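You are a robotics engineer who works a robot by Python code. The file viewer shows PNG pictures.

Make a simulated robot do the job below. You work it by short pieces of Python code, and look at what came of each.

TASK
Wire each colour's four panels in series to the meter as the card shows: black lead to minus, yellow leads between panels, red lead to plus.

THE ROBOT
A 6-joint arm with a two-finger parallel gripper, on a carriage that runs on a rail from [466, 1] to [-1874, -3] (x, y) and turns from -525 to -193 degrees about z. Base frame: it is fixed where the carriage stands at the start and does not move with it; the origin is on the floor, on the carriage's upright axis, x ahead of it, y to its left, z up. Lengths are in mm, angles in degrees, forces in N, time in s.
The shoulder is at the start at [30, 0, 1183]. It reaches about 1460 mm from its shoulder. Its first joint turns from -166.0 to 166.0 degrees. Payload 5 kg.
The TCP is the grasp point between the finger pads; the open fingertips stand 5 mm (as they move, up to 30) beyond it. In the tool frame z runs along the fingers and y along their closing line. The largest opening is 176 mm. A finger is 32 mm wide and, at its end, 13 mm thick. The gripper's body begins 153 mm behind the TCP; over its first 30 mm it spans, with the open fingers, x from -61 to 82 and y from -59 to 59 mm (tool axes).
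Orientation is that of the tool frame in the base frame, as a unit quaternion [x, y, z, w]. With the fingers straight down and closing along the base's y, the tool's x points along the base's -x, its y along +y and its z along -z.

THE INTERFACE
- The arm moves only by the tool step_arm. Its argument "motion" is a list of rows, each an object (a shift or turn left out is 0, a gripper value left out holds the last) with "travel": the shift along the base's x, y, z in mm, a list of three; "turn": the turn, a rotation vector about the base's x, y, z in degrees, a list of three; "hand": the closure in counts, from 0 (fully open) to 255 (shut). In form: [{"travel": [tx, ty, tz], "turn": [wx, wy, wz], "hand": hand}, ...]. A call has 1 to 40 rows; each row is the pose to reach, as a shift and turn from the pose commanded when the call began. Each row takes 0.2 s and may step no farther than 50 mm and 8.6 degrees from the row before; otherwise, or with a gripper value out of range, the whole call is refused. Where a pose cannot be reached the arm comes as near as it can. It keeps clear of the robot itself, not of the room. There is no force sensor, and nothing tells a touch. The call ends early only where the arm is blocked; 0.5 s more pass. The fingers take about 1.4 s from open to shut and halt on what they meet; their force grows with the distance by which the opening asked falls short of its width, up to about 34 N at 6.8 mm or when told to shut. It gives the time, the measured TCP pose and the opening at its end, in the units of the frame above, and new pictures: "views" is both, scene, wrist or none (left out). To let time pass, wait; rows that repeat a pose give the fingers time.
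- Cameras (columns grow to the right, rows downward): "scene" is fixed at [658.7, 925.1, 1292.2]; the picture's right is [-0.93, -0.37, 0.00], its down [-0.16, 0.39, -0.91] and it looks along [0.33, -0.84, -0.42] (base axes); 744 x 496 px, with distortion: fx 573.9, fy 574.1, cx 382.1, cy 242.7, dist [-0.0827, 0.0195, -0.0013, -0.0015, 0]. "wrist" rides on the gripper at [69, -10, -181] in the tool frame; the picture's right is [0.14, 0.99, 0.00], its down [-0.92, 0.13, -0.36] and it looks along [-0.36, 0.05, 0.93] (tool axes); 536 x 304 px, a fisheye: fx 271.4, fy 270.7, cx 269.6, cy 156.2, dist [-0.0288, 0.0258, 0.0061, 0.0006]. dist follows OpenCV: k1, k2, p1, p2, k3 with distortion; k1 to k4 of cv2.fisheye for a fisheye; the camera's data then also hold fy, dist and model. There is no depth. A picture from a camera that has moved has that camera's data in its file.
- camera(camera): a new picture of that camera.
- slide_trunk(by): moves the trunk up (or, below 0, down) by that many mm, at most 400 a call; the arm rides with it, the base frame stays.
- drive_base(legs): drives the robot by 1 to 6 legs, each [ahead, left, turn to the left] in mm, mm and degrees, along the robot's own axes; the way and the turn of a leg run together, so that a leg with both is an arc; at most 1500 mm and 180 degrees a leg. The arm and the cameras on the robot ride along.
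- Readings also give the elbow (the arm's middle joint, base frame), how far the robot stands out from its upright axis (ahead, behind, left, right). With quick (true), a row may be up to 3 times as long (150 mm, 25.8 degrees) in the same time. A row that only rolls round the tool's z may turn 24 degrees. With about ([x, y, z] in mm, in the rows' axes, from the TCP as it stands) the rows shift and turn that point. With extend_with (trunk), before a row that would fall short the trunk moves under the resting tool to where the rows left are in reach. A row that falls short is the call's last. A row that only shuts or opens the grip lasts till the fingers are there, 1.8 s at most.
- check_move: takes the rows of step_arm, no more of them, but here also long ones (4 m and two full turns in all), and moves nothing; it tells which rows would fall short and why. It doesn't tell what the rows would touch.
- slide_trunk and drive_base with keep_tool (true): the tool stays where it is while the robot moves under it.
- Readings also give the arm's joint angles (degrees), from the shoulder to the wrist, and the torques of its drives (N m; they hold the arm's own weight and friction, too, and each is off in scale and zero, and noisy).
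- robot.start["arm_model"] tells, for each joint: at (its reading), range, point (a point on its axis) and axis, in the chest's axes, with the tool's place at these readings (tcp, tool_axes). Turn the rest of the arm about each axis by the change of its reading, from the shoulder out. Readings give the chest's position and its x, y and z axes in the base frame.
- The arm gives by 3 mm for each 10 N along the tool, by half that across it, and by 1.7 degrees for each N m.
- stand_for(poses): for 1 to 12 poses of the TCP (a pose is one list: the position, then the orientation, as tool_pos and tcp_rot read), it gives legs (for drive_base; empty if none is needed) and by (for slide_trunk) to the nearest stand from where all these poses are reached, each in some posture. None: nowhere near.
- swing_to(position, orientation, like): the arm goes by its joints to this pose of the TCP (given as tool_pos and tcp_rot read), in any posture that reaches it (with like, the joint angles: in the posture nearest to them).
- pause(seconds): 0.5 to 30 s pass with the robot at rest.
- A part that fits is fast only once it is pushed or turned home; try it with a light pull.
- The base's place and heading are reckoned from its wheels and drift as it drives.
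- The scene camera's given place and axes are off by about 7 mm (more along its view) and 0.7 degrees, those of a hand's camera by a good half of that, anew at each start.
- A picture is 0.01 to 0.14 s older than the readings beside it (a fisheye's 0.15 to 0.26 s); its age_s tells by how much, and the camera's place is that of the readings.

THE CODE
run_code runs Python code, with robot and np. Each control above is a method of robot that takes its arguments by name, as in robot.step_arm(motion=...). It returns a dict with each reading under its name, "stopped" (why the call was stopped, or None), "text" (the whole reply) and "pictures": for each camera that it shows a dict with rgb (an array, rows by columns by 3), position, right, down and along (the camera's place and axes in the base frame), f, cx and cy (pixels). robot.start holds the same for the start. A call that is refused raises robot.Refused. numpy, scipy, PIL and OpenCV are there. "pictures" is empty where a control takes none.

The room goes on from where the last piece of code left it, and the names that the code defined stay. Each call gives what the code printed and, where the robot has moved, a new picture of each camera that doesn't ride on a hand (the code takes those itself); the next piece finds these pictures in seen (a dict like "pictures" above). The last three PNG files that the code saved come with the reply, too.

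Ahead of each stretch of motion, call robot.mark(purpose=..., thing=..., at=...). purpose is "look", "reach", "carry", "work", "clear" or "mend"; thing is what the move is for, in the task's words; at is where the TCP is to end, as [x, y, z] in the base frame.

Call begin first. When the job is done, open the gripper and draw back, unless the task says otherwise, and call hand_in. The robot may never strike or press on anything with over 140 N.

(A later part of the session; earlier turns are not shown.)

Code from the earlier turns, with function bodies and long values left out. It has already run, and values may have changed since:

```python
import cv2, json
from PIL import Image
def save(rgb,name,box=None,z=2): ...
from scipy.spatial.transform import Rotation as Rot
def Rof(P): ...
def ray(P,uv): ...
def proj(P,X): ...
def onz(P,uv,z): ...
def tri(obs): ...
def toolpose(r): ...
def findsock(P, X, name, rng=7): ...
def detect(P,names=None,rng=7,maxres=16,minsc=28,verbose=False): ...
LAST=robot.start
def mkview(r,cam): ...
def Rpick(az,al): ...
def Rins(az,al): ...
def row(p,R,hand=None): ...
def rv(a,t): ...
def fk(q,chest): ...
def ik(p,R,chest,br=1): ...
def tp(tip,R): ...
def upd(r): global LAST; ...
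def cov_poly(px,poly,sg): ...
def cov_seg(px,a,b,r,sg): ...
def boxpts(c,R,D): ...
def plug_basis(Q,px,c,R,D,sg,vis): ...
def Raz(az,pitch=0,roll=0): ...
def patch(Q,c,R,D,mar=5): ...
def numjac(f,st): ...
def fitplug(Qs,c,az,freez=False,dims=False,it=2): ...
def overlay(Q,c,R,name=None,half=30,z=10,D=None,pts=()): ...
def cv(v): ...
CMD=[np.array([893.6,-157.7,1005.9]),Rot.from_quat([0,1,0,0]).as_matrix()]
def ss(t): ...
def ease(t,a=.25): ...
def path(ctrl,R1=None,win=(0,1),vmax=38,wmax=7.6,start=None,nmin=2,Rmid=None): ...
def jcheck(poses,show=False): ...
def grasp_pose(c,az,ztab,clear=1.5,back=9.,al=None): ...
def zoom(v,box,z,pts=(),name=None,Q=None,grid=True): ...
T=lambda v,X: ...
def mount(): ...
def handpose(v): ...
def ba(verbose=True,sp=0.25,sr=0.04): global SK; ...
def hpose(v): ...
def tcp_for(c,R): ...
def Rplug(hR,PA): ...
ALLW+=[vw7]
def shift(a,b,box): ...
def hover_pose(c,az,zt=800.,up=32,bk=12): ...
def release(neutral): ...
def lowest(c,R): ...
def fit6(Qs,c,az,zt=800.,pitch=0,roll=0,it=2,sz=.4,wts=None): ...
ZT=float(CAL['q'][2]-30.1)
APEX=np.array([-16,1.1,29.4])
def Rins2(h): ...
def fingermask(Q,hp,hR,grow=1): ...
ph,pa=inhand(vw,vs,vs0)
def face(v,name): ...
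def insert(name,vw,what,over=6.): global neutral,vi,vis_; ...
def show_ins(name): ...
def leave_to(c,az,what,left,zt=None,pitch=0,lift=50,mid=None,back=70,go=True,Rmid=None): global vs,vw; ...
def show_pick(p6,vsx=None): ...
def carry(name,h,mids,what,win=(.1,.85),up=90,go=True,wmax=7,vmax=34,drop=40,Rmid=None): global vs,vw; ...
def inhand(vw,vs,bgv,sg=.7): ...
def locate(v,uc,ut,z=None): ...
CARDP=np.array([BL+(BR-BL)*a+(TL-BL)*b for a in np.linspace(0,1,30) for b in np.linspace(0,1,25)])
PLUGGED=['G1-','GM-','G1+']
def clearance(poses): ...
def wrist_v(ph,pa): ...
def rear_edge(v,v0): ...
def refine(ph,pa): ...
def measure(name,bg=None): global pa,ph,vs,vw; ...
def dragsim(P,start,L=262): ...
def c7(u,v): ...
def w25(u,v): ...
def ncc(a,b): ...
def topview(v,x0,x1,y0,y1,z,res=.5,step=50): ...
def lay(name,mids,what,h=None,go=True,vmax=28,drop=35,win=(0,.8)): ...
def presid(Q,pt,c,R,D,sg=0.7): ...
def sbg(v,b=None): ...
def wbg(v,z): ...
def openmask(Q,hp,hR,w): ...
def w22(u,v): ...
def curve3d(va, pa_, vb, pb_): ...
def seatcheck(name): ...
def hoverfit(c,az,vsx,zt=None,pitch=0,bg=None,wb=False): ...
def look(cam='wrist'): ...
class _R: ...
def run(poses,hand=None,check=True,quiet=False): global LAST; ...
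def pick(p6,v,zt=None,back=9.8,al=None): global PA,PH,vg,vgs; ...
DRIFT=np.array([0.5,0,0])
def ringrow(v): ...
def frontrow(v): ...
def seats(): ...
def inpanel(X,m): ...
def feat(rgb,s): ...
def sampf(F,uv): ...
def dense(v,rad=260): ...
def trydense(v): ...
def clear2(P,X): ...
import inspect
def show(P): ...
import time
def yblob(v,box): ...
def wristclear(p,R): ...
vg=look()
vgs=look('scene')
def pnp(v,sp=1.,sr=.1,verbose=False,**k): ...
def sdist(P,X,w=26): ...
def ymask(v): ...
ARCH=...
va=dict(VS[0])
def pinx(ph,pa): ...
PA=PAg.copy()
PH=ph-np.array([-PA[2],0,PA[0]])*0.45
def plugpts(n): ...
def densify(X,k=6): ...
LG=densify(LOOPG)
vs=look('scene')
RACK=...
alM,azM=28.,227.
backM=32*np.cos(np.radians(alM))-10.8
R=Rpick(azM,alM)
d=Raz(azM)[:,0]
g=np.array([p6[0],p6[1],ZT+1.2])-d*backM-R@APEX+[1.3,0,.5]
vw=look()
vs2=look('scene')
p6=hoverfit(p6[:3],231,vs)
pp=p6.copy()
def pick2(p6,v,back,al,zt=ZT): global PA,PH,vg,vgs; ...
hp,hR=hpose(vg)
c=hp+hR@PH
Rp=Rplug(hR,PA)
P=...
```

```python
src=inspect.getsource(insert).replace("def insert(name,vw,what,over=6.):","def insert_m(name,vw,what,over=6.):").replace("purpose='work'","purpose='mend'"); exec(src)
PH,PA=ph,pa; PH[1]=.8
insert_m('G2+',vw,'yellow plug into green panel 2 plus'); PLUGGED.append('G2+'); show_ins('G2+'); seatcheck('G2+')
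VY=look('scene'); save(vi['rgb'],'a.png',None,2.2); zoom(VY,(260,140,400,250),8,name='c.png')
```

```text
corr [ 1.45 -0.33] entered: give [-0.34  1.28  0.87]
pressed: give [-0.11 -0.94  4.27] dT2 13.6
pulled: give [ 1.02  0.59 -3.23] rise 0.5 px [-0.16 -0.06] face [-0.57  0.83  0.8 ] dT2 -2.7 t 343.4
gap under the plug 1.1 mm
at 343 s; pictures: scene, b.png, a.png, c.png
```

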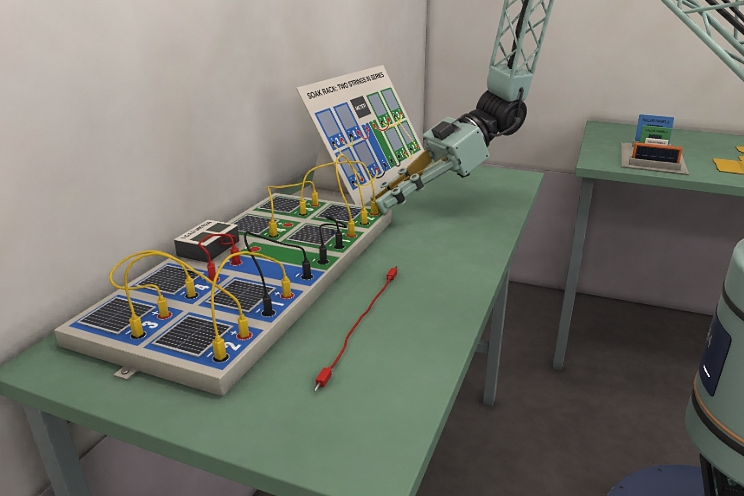

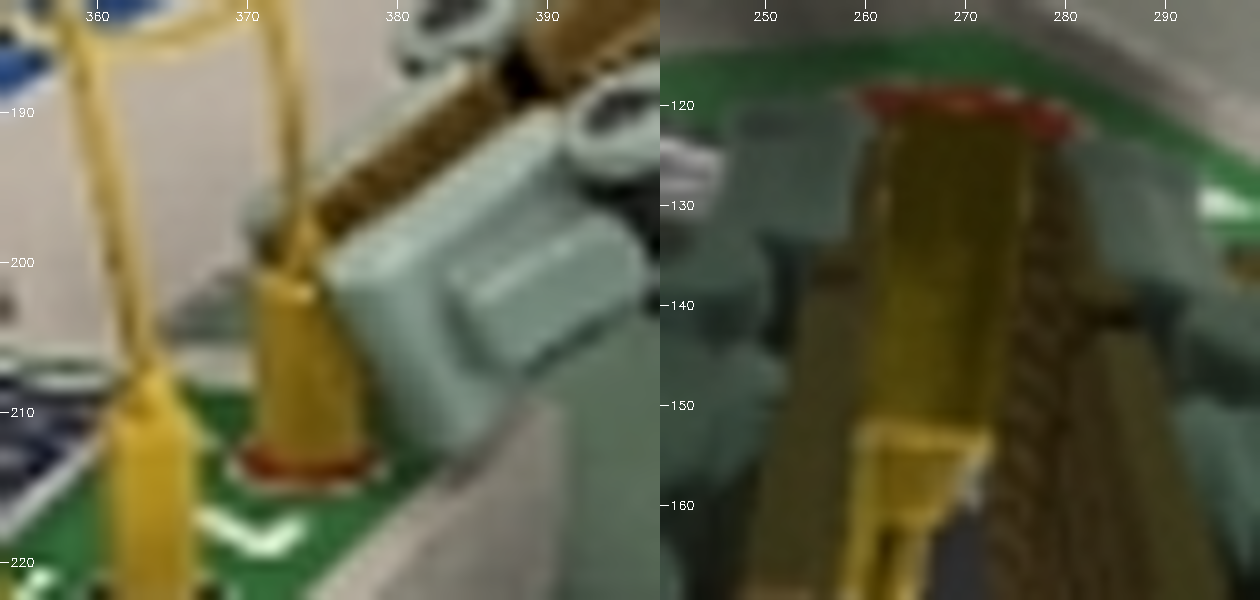

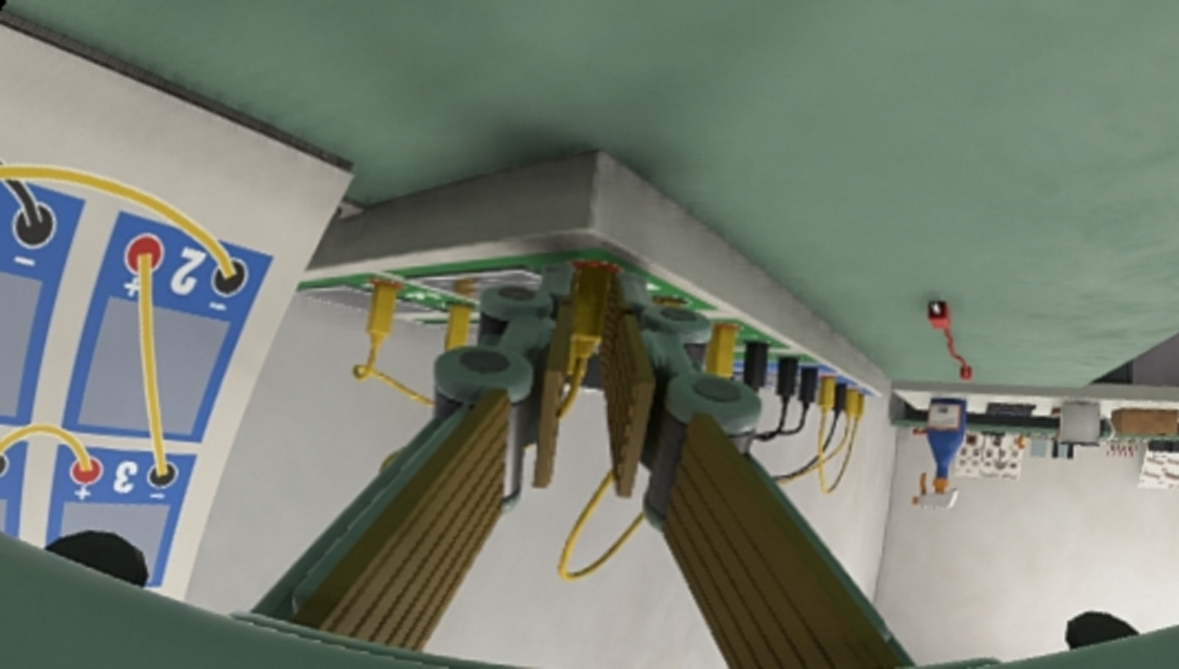

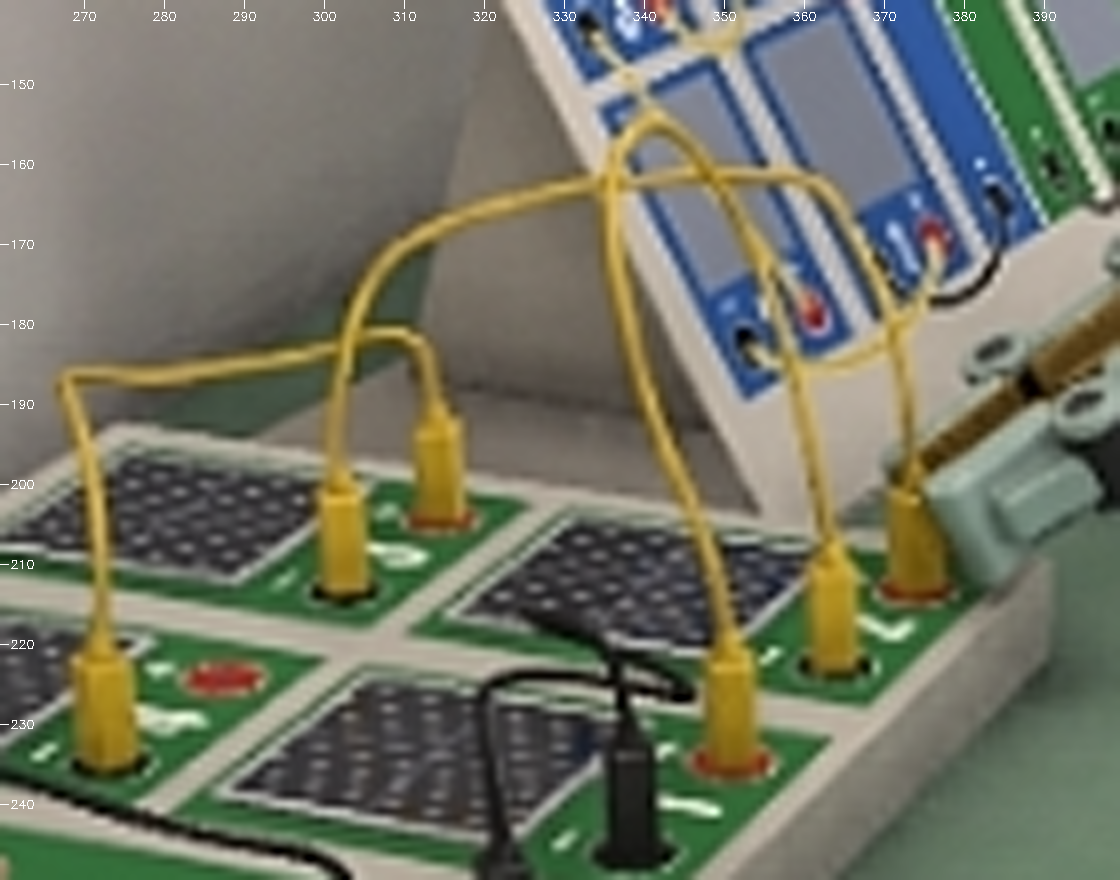

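```python
VS2=[look('scene') for _ in range(6)]; vb=dict(VS2[0]); vb['rgb']=np.mean([v['rgb'].astype(float) for v in VS2],0).astype(np.uint8)
def Rv(h): 
    x=np.array([0,0,-1.]); y=np.array([-np.sin(np.radians(h)),np.cos(np.radians(h)),0]); return np.c_[x,y,np.cross(x,y)]
ims=[overlay(cv(va),SK['G2+']+[0,0,13.5],Rv(0),half=13,z=16),overlay(cv(vb),SK['G2+']+[0,0,13.5],Rv(50),half=13,z=16),overlay(cv(vb),SK['G3-']+[0,0,13.5],Rv(32),half=13,z=16)]
ims2=[overlay(cv(vw),SK['G3+']+[0,0,13.5],Rv(20),half=26,z=8),overlay(cv(vw),SK['G3-']+[0,0,13.5],Rv(32),half=26,z=8),overlay(cv(vi),SK['G2+']+[0,0,13.5],Rv(50),half=26,z=8)]
Image.fromarray(np.vstack([np.hstack(ims),np.hstack(ims2)])).save('c.png')
for v in(va,vb):
    I=v['rgb'].astype(float); Y=(I[...,0]+I[...,1])/2-I[...,2]; print(I[196:217,372:376,1].mean(1).round(), (I[196:217,372:376,0]-I[196:217,372:376,1]).mean(1).round())
```

```text
[138. 126. 122. 116. 116. 110. 116. 128. 120. 119. 117. 114. 110. 107. 104. 106. 102.  96.  51.  84.  76.] [ 17.  16.  16.  18.  22.  26.  29.  29.  29.  29.  28.  28.  28.  27.  27.  28.  31.  37.  37.  15. -18.]
[110.  95.  99.  98. 103. 108. 125.  95.  94.  98.  99.  98.  94.  93.  90.  90.  88.  80.  52.  91.  80.] [ 14.  18.  21.  21.  20.  20.  22.  23.  24.  25.  25.  25.  25.  24.  24.  26.  30.  38.  41.  18. -18.]
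at 343 s; pictures: c.png
```

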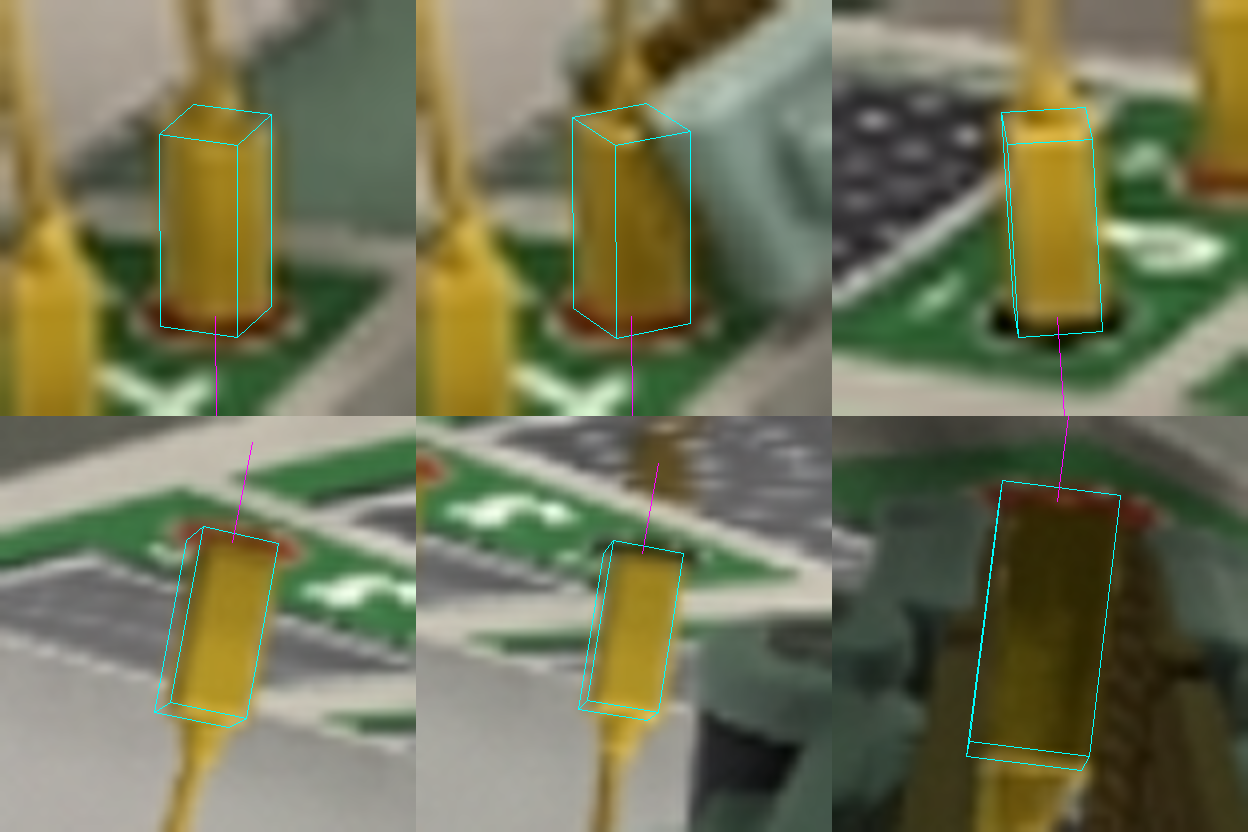

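```python
AL=50.; OPEN=216
cR=np.array([966.2,78.3,805.6])
kw=dict(back=50,lift=40,mid=[940,-110,950])
P=leave_to(cR,-86.5,'x','y',go=False,**kw); print(); clearance(P); print(sdist(P,LG))
```

```text
rows 21 min [ -29.8    26.75  109.22  -50.45   18.28 -165.6 ] max [ 35.5   49.9  123.13  90.    63.86 -23.68] step [ 5.05  4.22  2.98 23.58  6.56 24.18]
[1078.59 -123.94  866.15];[1062.66 -136.47  885.8 ];[1048.75 -135.01  896.82];[1040.99 -130.61  899.58];[1034.04 -125.34  900.94];[1026.87 -118.58  902.03];[1019.56 -110.29  902.84];[1012.23 -100.46  903.35];[1005.01  -89.13  903.55];[998.03 -76.37 903.41];[991.42 -62.31 902.89];[985.29 -47.1  901.96];[979.77 -30.97 900.56];[974.93 -14.2  898.65];[970.86   2.88 896.13];[967.6   19.85 892.94];[965.16  36.45 888.9 ];[963.45  56.9  882.07];[963.45  85.45 864.7 ];[964.77  98.5  840.23];[964.99  98.06 830.77];
{'G2-': 47, 'G2+': 3, 'bodyz': 38}
[66, 73, 78, 79, 78, 75, 71, 68, 66, 66, 69, 75, 83, 79, 81, 87, 92, 99, 111, 117, 118]
at 343 s; pictures: none, as the robot has not moved
```

```python
kw=dict(back=55,lift=45,mid=[935,-120,955],Rmid=Rins(75,70))
P=leave_to(cR,-86.5,'x','y',go=False,**kw); print(); print(sdist(P,LG)); assert min(sdist(P,LG))>40
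leave_to(cR,-86.5,'red lead plug for green panel 4 plus','yellow lead plug in green panel 2 plus',**kw)
vw=look(); pnp(vw,verbose=True); ALLW[-1]=vw
p6=hoverfit(cR,-86.5,VY); save(vw['rgb'],'a.png',None,2.2)
```

```text
rows 22 min [ -29.8    27.56  109.23  -50.45   27.83 -165.6 ] max [ 35.52  49.9  119.24  90.    63.9  -23.68] step [ 4.85  4.06  2.5  14.43  5.7  15.07]
[1078.76 -123.77  865.87];[1063.89 -137.26  884.36];[1046.34 -137.89  900.7 ];[1036.84 -132.8   905.  ];[1028.56 -126.47  907.3 ];[1020.33 -118.46  908.96];[1012.27 -108.9   909.99];[1004.54  -97.96  910.42];[997.24 -85.8  910.28];[990.49 -72.64 909.6 ];[984.38 -58.69 908.42];[978.96 -44.19 906.78];[974.29 -29.36 904.71];[970.39 -14.45 902.22];[967.26   0.3  899.35];[964.89  14.63 896.11];[963.23  28.29 892.49];[962.22  42.26 888.15];[961.93  60.22 881.03];[963.18  86.24 863.65];[964.76  98.48 839.87];[964.99  98.06 830.77];
[66, 73, 82, 83, 81, 77, 73, 71, 70, 72, 73, 79, 85, 83, 83, 86, 90, 94, 101, 112, 117, 118]
rows 22 min [ -29.8    27.56  109.23  -50.45   27.83 -165.6 ] max [ 35.52  49.9  119.24  90.    63.9  -23.68] step [ 4.85  4.06  2.5  14.43  5.7  15.07]
t 348.9 pos [964.6, 111.8, 861.8] err [-0.74  1.46 -0.13] [-0.59 -0.19 -0.02] w 27.2 stop None
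pnp 2 [ 0.9  -0.73 -3.23  0.12 -0.01  0.05] rms 0.08
dense [ 0.01 -0.51 -2.47  0.07  0.01  0.14] 11316
pnp 2 [ 0.88 -0.73 -3.22  0.11 -0.01  0.05] rms 0.08
dense [ 0.01 -0.51 -2.47  0.07  0.01  0.15] 11318
[966.39  78.67 805.16 -86.86  -0.01  -1.23] 7.2 hand-cmd [0.18 2.29 0.7 ]
at 349 s; pictures: scene, b.png, a.png
```

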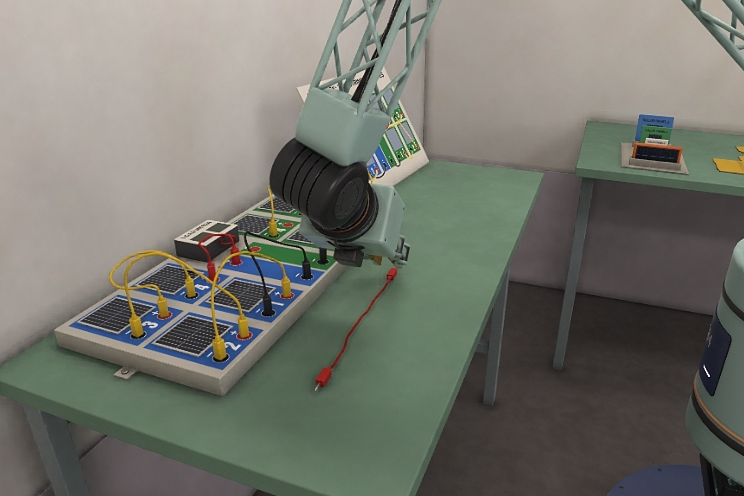

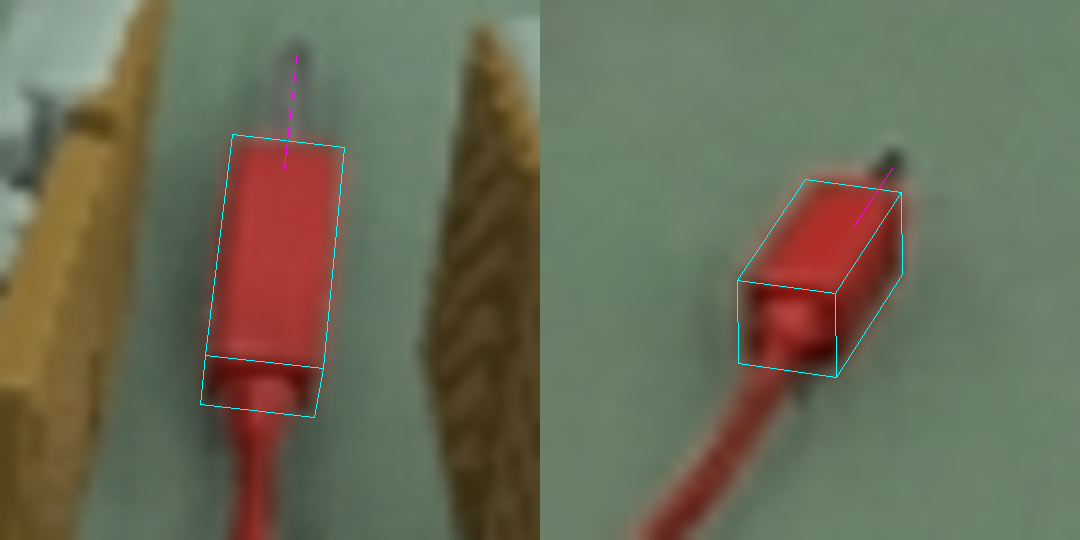

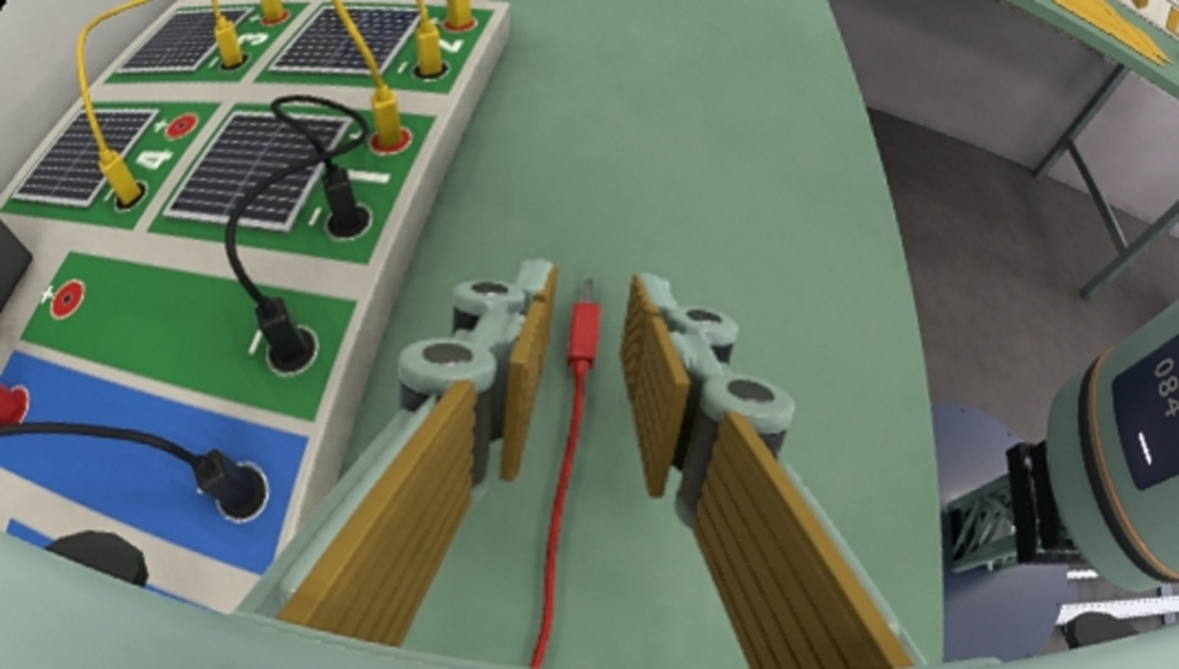

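```python
p6[4]=0
pick(p6,vw); print(LAST['grip_width'])
hp,hR=hpose(vg); c=hp+hR@PH; Rp=Rplug(hR,PA)
cv2.imwrite('c.png',cv2.resize(overlay(cv(vg),c,Rp,half=44,z=8),(500,500))[...,::-1])
idx=[i for i,v in enumerate(ALLW) if np.linalg.norm(hpose(v)[0]-[1210,76,890])<15]; v2=ALLW[idx[-1]]
Qs=cv(vb); Qw=cv(v2); im=zoom(v2,(150,0,350,110),6)
S=[(303,250),(297,245),(285,243),(270,240),(255,235),(246,232),(246,243),(252,257)]
for k,uv in enumerate(S):
    d=ray(Qs,np.array([uv],float))[0]
    for z in range(860,960,5):
        X=Qs['position']+d*(z-Qs['position'][2])/d[2]; p=(proj(Qw,X)[0]-[150,0]+.5)*6-.5
        cv2.circle(im,(int(p[0]),int(p[1])),2,(0,255,255),-1)
        if z%20==0: cv2.putText(im,'%d:%d'%(k,z),(int(p[0])+3,int(p[1])),0,.35,(255,255,255),1)
Image.fromarray(im).save('a.png')
for uv in S: print(uv,[onz(Qs,np.array([uv],float),z).round().tolist() for z in(880,900,920)])
```

```text
t 350.9 pos [966.2, 100.3, 831.5] err [ 0.06  1.39 -0.4 ] [-0.34 -0.05 -0.35] w 12.1 stop None
PH [-5.87  1.05 34.38] alpha 50.0 n 1 off [0.15 1.83 0.03] [-0.18  1.86 -0.93]
12.1
(303, 250) [[1080.0, 186.0, 880.0], [1059.0, 223.0, 900.0], [1038.0, 260.0, 920.0]]
(297, 245) [[1099.0, 173.0, 880.0], [1077.0, 210.0, 900.0], [1055.0, 248.0, 920.0]]
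(285, 243) [[1121.0, 173.0, 880.0], [1098.0, 211.0, 900.0], [1075.0, 248.0, 920.0]]
(270, 240) [[1151.0, 172.0, 880.0], [1126.0, 209.0, 900.0], [1102.0, 247.0, 920.0]]
(255, 235) [[1186.0, 164.0, 880.0], [1160.0, 201.0, 900.0], [1133.0, 239.0, 920.0]]
(246, 232) [[1207.0, 158.0, 880.0], [1180.0, 197.0, 900.0], [1153.0, 235.0, 920.0]]
(246, 243) [[1182.0, 197.0, 880.0], [1156.0, 234.0, 900.0], [1130.0, 270.0, 920.0]]
(252, 257) [[1143.0, 239.0, 880.0], [1119.0, 273.0, 900.0], [1095.0, 307.0, 920.0]]
at 351 s; pictures: scene, c.png, a.png
```

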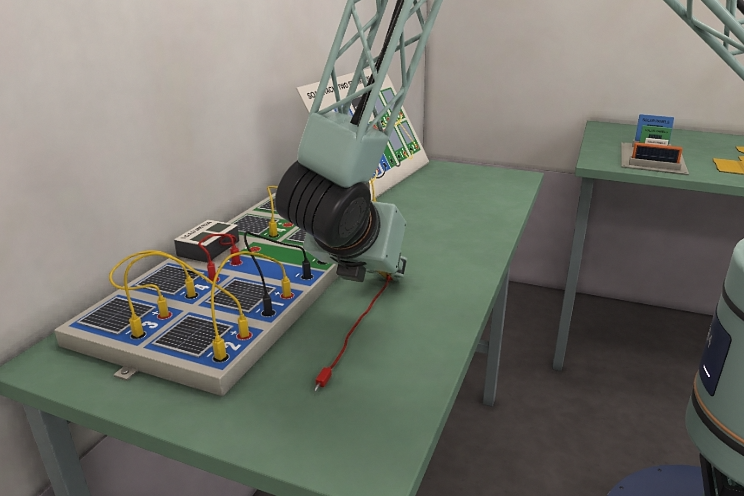

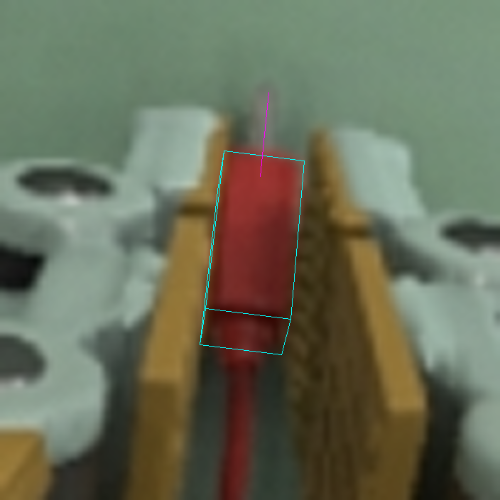

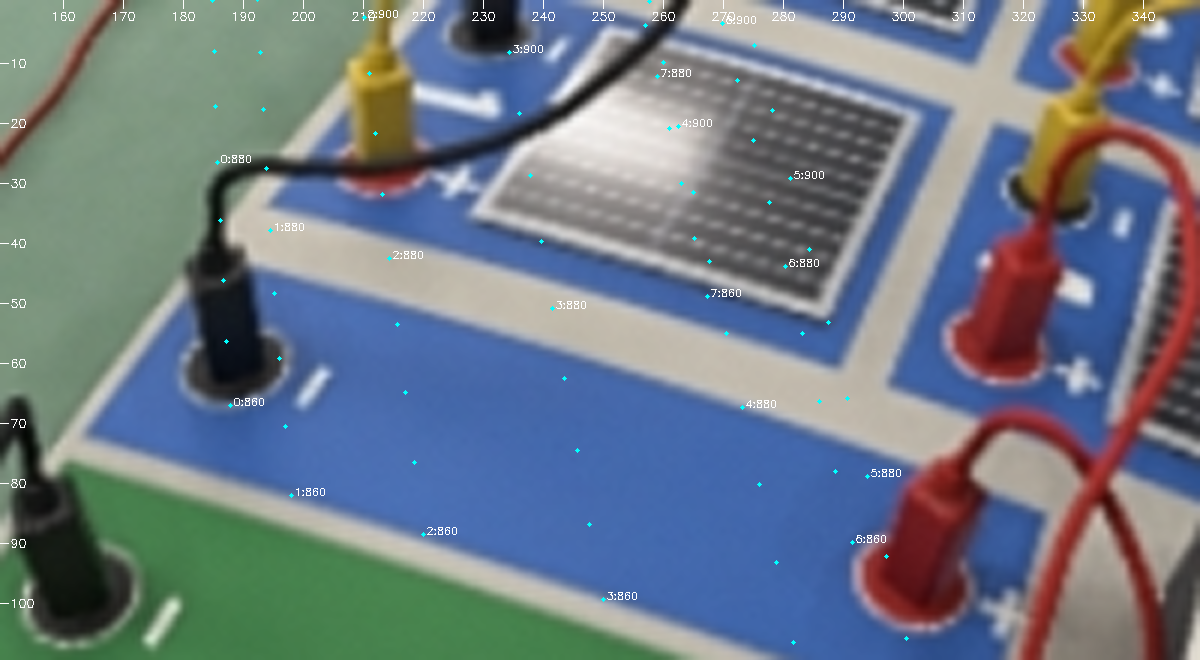

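```python
BLK=densify(np.array([(1079,182,865),(1080,185,879),(1094,182,885),(1112,188,888),(1134,196,893),(1149,216,908),(1153,235,920),(1135,275,920)],float))
Ri=Rins2(-34)
P=path([CMD[0]+[0,10,110]]+[tcp_for(m,Ri) for m in ([955,260,1080],[960,260,1270],[1060,180,1220],[1118,190,1165])],Ri,win=(.08,.72),vmax=34,wmax=7)
print(jcheck(P,True)); show(P); clearance(P); print(sdist(P,LG))
```

```text
rows 28 min [-34.59  14.22 103.39 -51.8   47.04 -25.39] max [-28.1   49.8  110.08 -33.    66.6   97.85] step [2.4  2.62 2.32 2.79 1.99 8.45]
True
[966, 77, 814];[965, 84, 838];[963, 96, 870];[961, 111, 899];[960, 124, 922];[959, 134, 940];[959, 144, 957];[959, 154, 973];[959, 163, 990];[960, 172, 1007];[961, 181, 1024];[962, 188, 1041];[964, 195, 1057];[966, 202, 1073];[969, 207, 1088];[972, 212, 1103];[976, 215, 1118];[980, 218, 1131];[985, 220, 1144];[990, 221, 1155];[995, 221, 1166];[1001, 220, 1176];[1010, 218, 1188];[1032, 211, 1202];[1063, 199, 1201];[1092, 191, 1186];[1112, 189, 1171];[1118, 190, 1165]
{'bodyz': 70}
[115, 115, 125, 139, 152, 164, 175, 187, 198, 210, 221, 233, 245, 257, 268, 279, 289, 298, 306, 313, 319, 324, 328, 326, 310, 288, 273, 269]
at 351 s; pictures: none, as the robot has not moved
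```

```python
PHg,PAg=PH.copy(),PA.copy()
robot.mark(purpose='carry',thing='red lead to green panel 4 plus',at=tcp_for(SK['G4+']+[0,0,38],Ri).tolist())
run(P)
for k in range(3): vw=look(); vs=look('scene')
pnp(vw,verbose=True); save(vw['rgb'],'a.png',None,2.2); zoom(vs,(170,30,420,300),4,name='b.png')
```

```text
t 355.7 pos [976.5, 234.7, 1190.2] err [-118.87   30.7     2.64] [-6.63 12.21 12.5 ] w 12.1 stop None
pnp 2 [-0.04 -0.24 -0.23 -0.    0.01 -0.11] rms 0.12
at 356 s; pictures: scene, a.png, b.png
```

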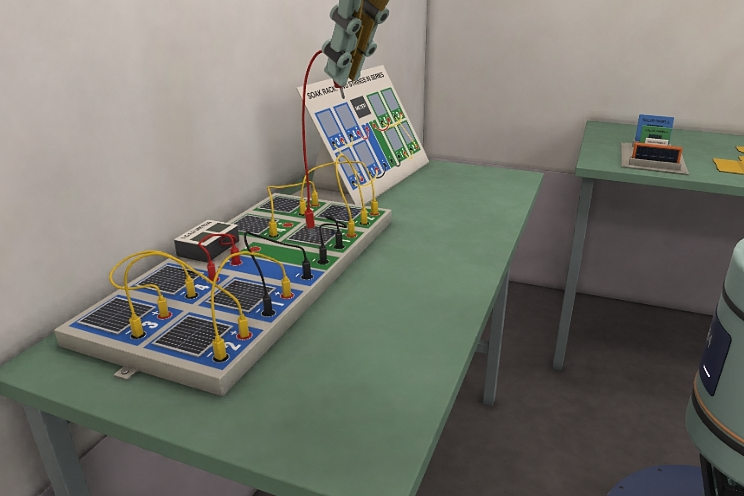

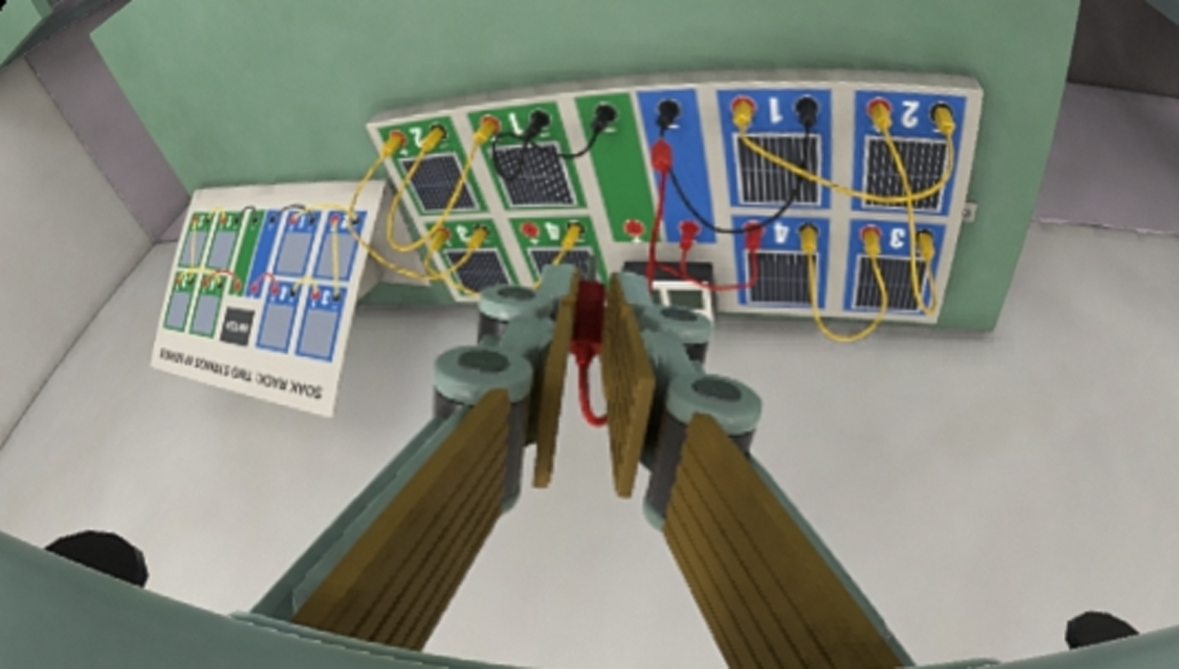

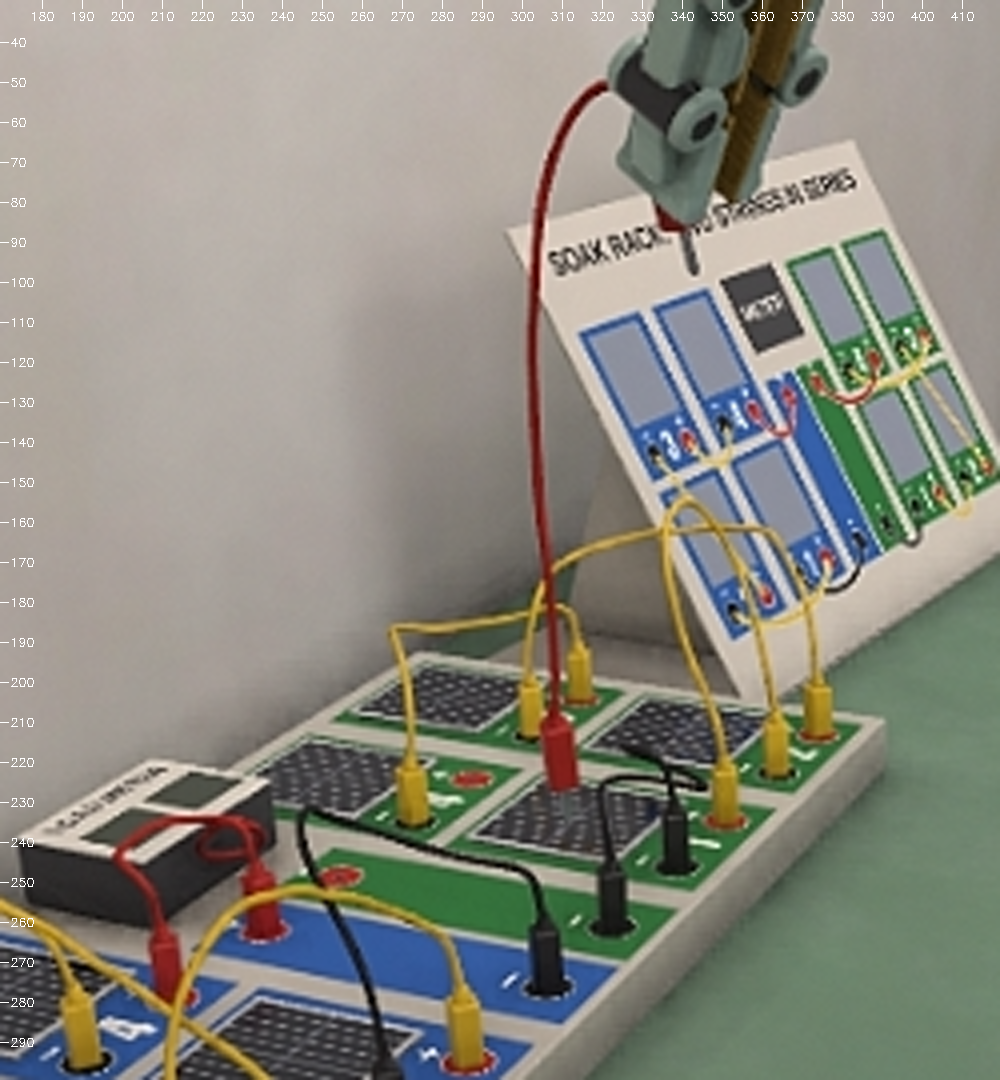

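```python
print(LAST['text']); print(DRIFT)
p,R=toolpose(LAST)
print([ (i,round(float(np.linalg.norm(q-p)),1),round(float(np.degrees(Rot.from_matrix(R@Rq.T).magnitude())),1)) for i,(q,Rq) in enumerate(P)][16:25])
```

```text
time_s: 355.7
tool_pos: [976.0, 234.7, 1190.2]
tcp_rot: [0.144, 0.945, -0.144, 0.254]
grip_width: 12.1
joint angles: [-34.0, 15.1, 0.0, 109.6, -42.4, 52.3, 77.2]
joint torques: [-0.79, -54.45, -3.08, -24.81, -1.15, 0.31, -0.09]
elbow: [487.4, 116.3, 1695.6]
out of reach, approached as far as the arm can: row 22 (row 22: the arm would meet the robot's body; short by 10.0 mm and 7.0 degrees)
joints allow a turn about the tool's z of: [90.0, -250.0]
trunk travel left (down, up): [-49.0, 301.0]
robot x, y, heading: [281.0, 1.0, -0.0]
stands out: [726.0, 2384.0, 420.0, 247.0]
chest position: [280.4, -0.6, 1081.7]
chest axes: [[1.0, 0.0, -0.0001], [0.0, 1.0, -0.0002], [0.0001, 0.0002, 1.0]]
[0.5 0.  0. ]
[(16, 47.0, 28.3), (17, 33.9, 21.3), (18, 21.7, 14.4), (19, 10.5, 7.4), (20, 2.7, 0.5), (21, 11.2, 6.5), (22, 23.9, 13.5), (23, 48.0, 18.7), (24, 74.7, 18.7)]
at 356 s; pictures: none, as the robot has not moved
```

```python
def rblob(v,box):
    im=v['rgb'][box[1]:box[3],box[0]:box[2]].astype(float); m=((im[...,0]>70)&(im[...,0]>1.9*im[...,1])&(im[...,0]>1.7*im[...,2])).astype(np.uint8)
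    m=cv2.morphologyEx(m,cv2.MORPH_OPEN,np.ones((4,4),np.uint8)); yy,xx=np.nonzero(m); return np.array([xx.mean()+box[0],yy.mean()+box[1]]),len(xx)
a,n1=rblob(vw,(290,60,312,85)); b,n2=rblob(vs,(298,200,320,235)); X=tri([(cv(vw),a),(cv(vs),b)]); print(a,b,X, 'held',p+R@PH)
CMD[0],CMD[1]=p.copy(),R.copy()
Ri=Rins2(-34)
P=path([tcp_for(m,Ri) for m in ([1050,195,1190],[1095,180,1190],[1116,186,1168])],Ri,win=(0,.9),vmax=22,wmax=5)
print(jcheck(P,True)); show(P)
r=robot.check_move(motion=[row(q,Rq) for q,Rq in P]); print(r['text'])
```

```text
[301.39  72.38] [310.25 218.87] (array([1059.27,  199.78,  944.42]), [array([-0.5, -1.6]), array([-1.6, -0.8])]) held [ 996.82  222.61 1164.54]
rows 8 min [-34.    15.1  103.67 -50.83  46.99  76.21] max [-27.88  20.64 109.6  -42.16  52.3   95.03] step [1.27 1.27 1.09 2.73 1.25 6.24]
True
[1001, 220, 1166];[1015, 214, 1172];[1035, 205, 1178];[1056, 197, 1182];[1077, 190, 1183];[1098, 185, 1179];[1112, 185, 1172];[1116, 186, 1168]
every row is in reach
at 360 s; pictures: scene
```

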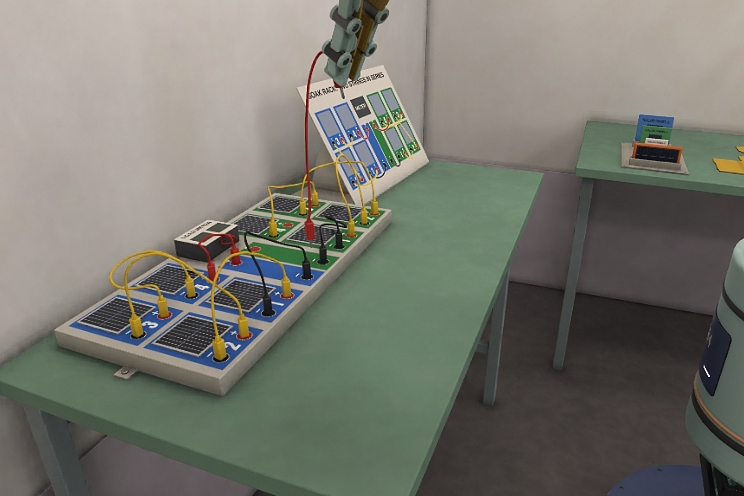

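```python
vw=look(); vs=look('scene'); pnp(vw)
a,n1=rblob(vw,(290,50,330,90)); b,n2=rblob(vs,(298,210,322,245)); X=tri([(cv(vw),a),(cv(vs),b)]); print(a,b,X, 'off',X[0]-(p+R@PH))
P=path([tcp_for(m,Ri) for m in ([1050,195,1190],[1095,178,1190],[1114,182,1166])],Ri,win=(0,.9),vmax=22,wmax=5)
robot.mark(purpose='carry',thing='red lead to green panel 4 plus',at=tcp_for(SK['G4+']+[0,0,38],Ri).tolist())
run(P); print([l for l in LAST['text'].split('\n') if 'reach' in l])
for k in range(4): vw=look(); vs=look('scene')
pnp(vw,verbose=True); save(vw['rgb'],'a.png',None,2.2); zoom(vs,(170,30,420,300),4,name='b.png')
```

```text
[318.96  61.56] [310.12 229.93] (array([1043.56,  229.73,  940.12]), [array([-0.4, -1.4]), array([-1.4, -0.7])]) off [  46.74    7.11 -224.42]
t 361.5 pos [1089.3, 197.6, 1190.3] err [-2.07  1.6   1.74] [-0.3  -0.15  0.  ] w 12.1 stop None
[]
pnp 3 [-0.19 -0.01  0.13 -0.02  0.03 -0.05] rms 0.08
at 362 s; pictures: scene, a.png, b.png
```

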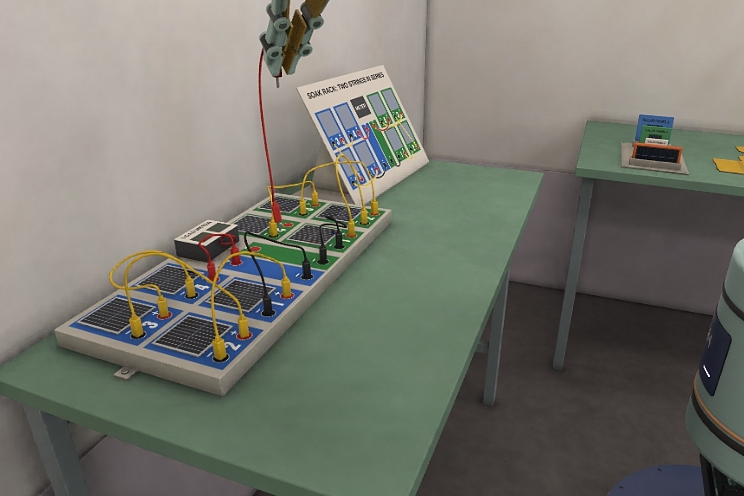

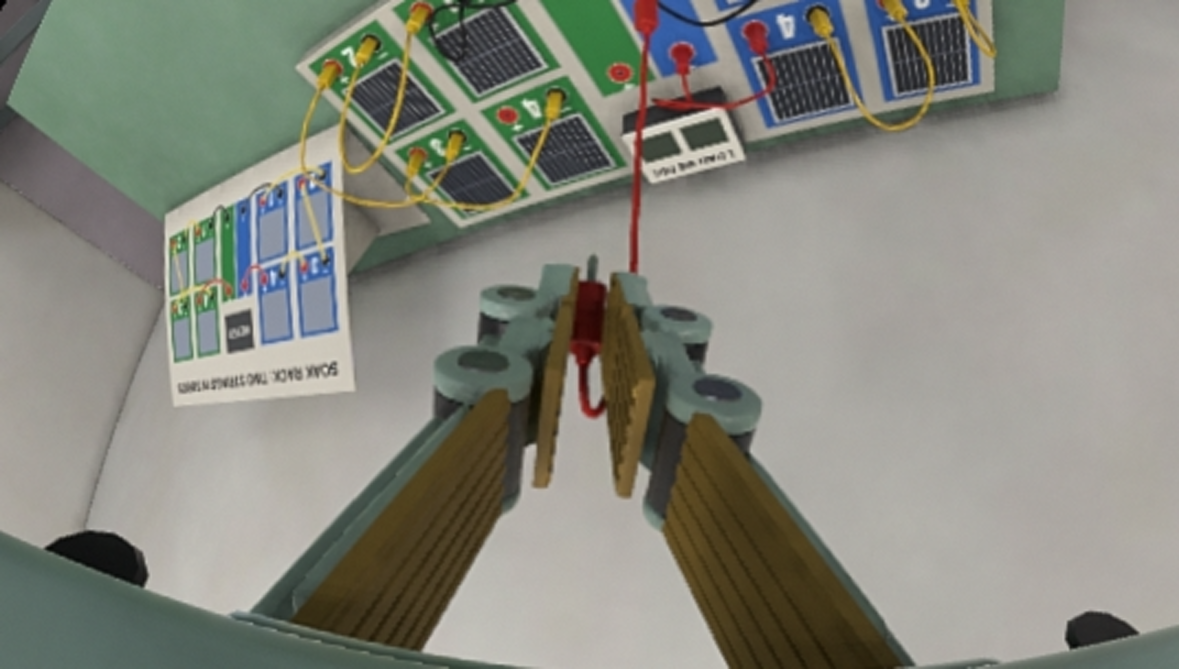

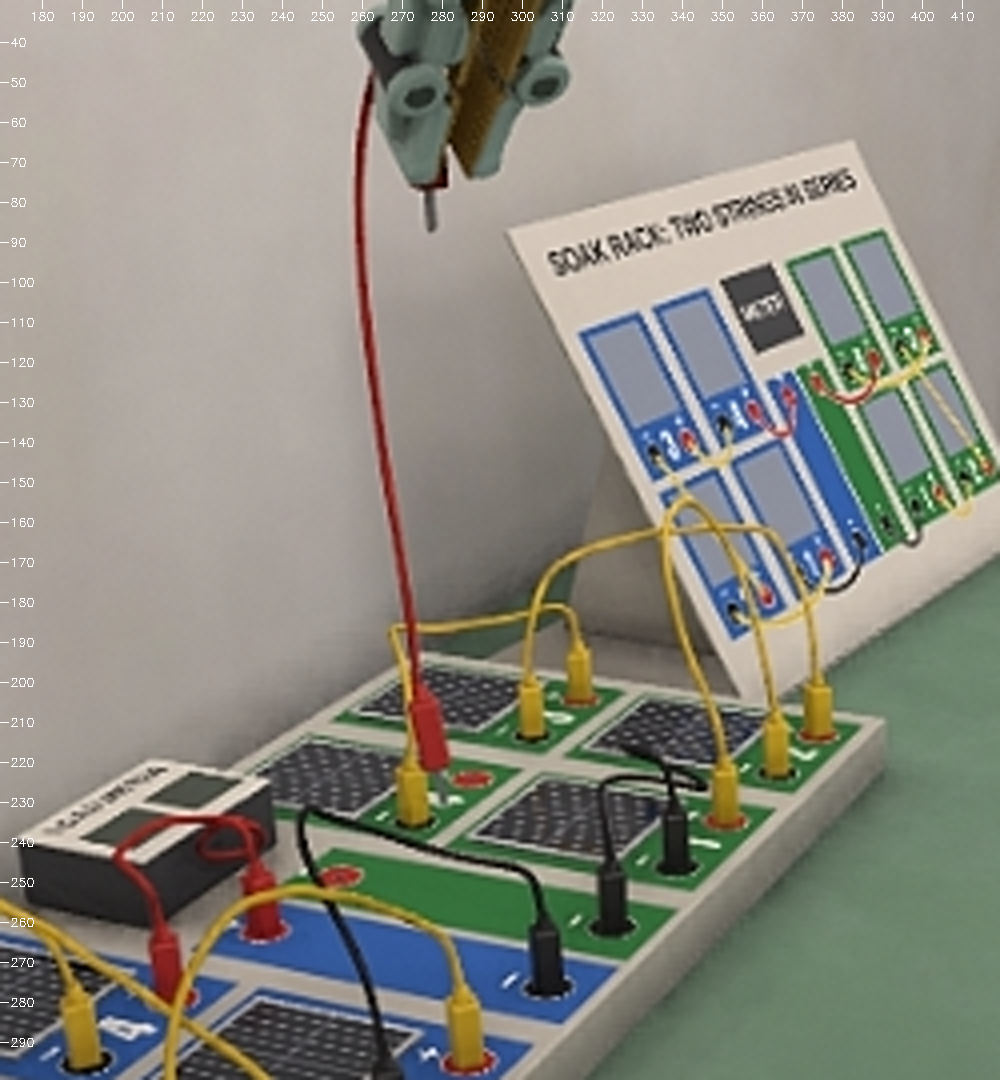

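```python
time.sleep(2)
for k in range(3):
    vw=look(); vs=look('scene'); pnp(vw)
    a,n1=rblob(vw,(275,0,305,22)); b,n2=rblob(vs,(245,190,295,228)); X=tri([(cv(vw),a),(cv(vs),b)]); print(a,b,n1,n2,X)
hp,hR=hpose(vw); print('held',hp+hR@PH)
save(vw['rgb'],'a.png',None,2.2); zoom(vs,(220,150,340,270),7,name='b.png')
```

```text
[294.29  19.68] [268.37 210.02] 28 130 (array([1137.46,  188.95,  942.28]), [array([0.2, 0.2]), array([0.3, 0.1])])
[294.29  19.68] [268.37 210.02] 28 130 (array([1137.46,  188.94,  942.27]), [array([0.2, 0.3]), array([0.3, 0.1])])
[294.29  19.68] [268.37 210.02] 28 130 (array([1137.46,  188.94,  942.27]), [array([0.2, 0.3]), array([0.3, 0.1])])
held [1111.12  181.37 1167.61]
at 364 s; pictures: a.png, b.png
```

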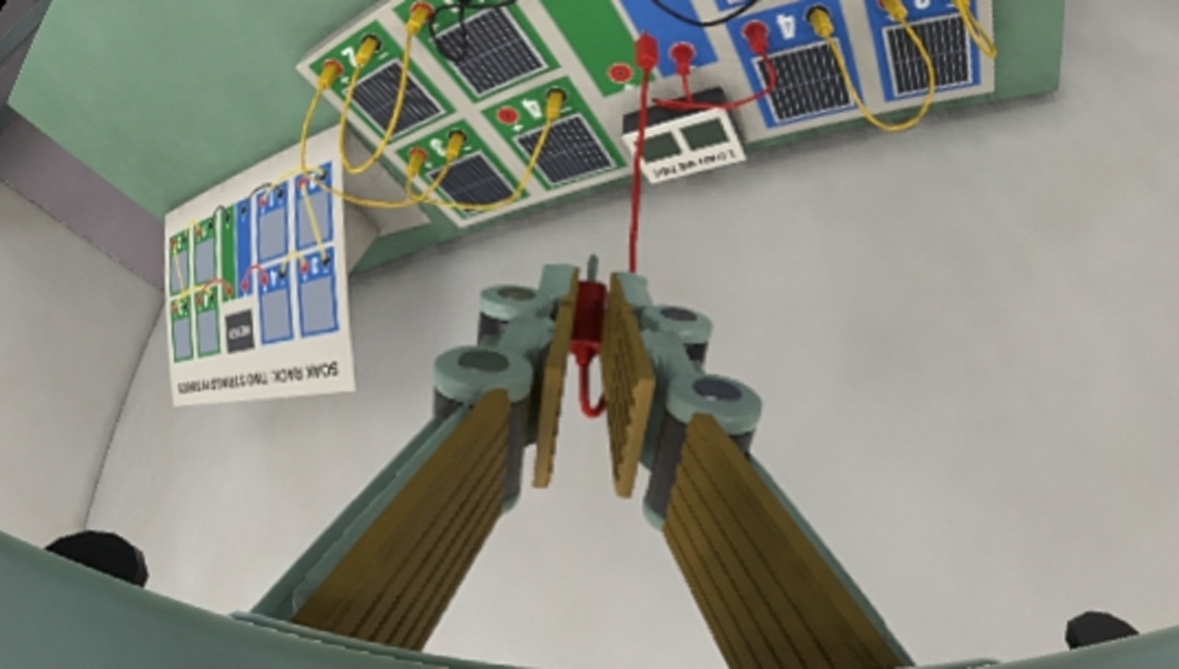

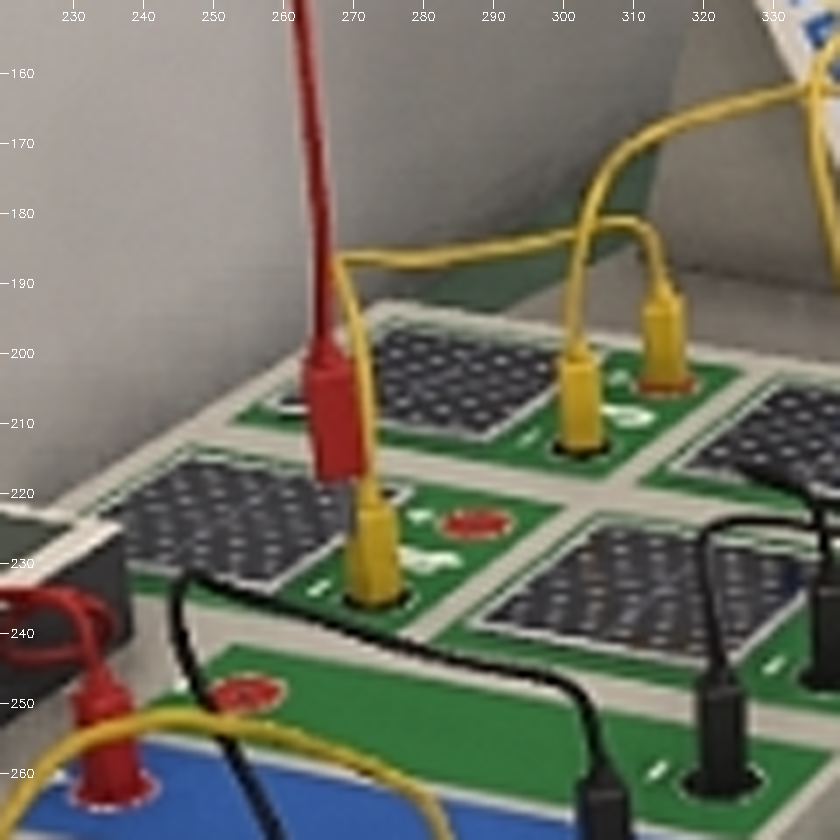

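```python
from scipy.interpolate import CubicSpline
def through(W,R,vmax=24):
    W=np.array([CMD[0]]+[tcp_for(w,R) for w in W]); t=np.r_[0,np.cumsum(np.linalg.norm(np.diff(W,axis=0),axis=1)**.8)]; u=np.linspace(0,t[-1],600); C=CubicSpline(t,W,bc_type='natural')(u)
    s=np.r_[0,np.cumsum(np.linalg.norm(np.diff(C,axis=0),axis=1))]; N=int(np.ceil(s[-1]/vmax+3)); ss=ease(np.arange(1,N+1)/N,3/N)*s[-1]
    return [(np.array([np.interp(x,s,C[:,k]) for k in range(3)]),R) for x in ss]
hov=SK['G4+']+[0,0,38]; Ri=CMD[1].copy()
W=[[1130,181,1140],[1133,182,1085],[1118,150,1052],[1112,100,1028],[1150,48,985],[1200,10,925],hov+[-2,1,18],hov]
P=through(W,Ri); print(jcheck(P,True)); show(P); clearance(P); print(sdist(P,LG,12)); print(sdist(P,plugpts('G4-'),12)); print(sdist(P,BLK,12)); print(sdist(P,ARCH,12))
print(robot.check_move(motion=[row(q,Rq) for q,Rq in P])['text'])
```

```text
rows 21 min [-27.8   20.3  104.12 -95.99  26.95  95.49] max [-10.65  41.24 116.84 -51.33  46.7  133.83] step [1.78 1.93 2.54 2.88 1.74 3.25]
True
[1116, 182, 1163];[1123, 181, 1153];[1131, 181, 1136];[1135, 184, 1113];[1134, 183, 1090];[1128, 173, 1070];[1120, 156, 1056];[1114, 137, 1045];[1111, 115, 1036];[1113, 95, 1025];[1122, 77, 1013];[1135, 62, 1000];[1149, 49, 986];[1163, 37, 972];[1177, 26, 957];[1190, 17, 940];[1202, 9, 922];[1212, 3, 902];[1218, 0, 883];[1219, -1, 872];[1219, -1, 868]
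{'G4-': 18, 'G3-': 41}
[265, 257, 245, 231, 216, 196, 174, 152, 130, 107, 85, 65, 50, 44, 33, 32, 32, 22, 19, 16, 15]
[318, 307, 289, 271, 253, 236, 222, 210, 197, 180, 160, 139, 118, 96, 75, 55, 37, 28, 18, 14, 13]
[238, 228, 210, 186, 164, 147, 141, 143, 145, 143, 142, 143, 142, 141, 143, 145, 141, 125, 109, 100, 97]
[315, 305, 287, 269, 251, 234, 220, 208, 195, 178, 158, 137, 115, 93, 70, 48, 28, 18, 12, 4, 5]
every row is in reach
at 364 s; pictures: scene
```

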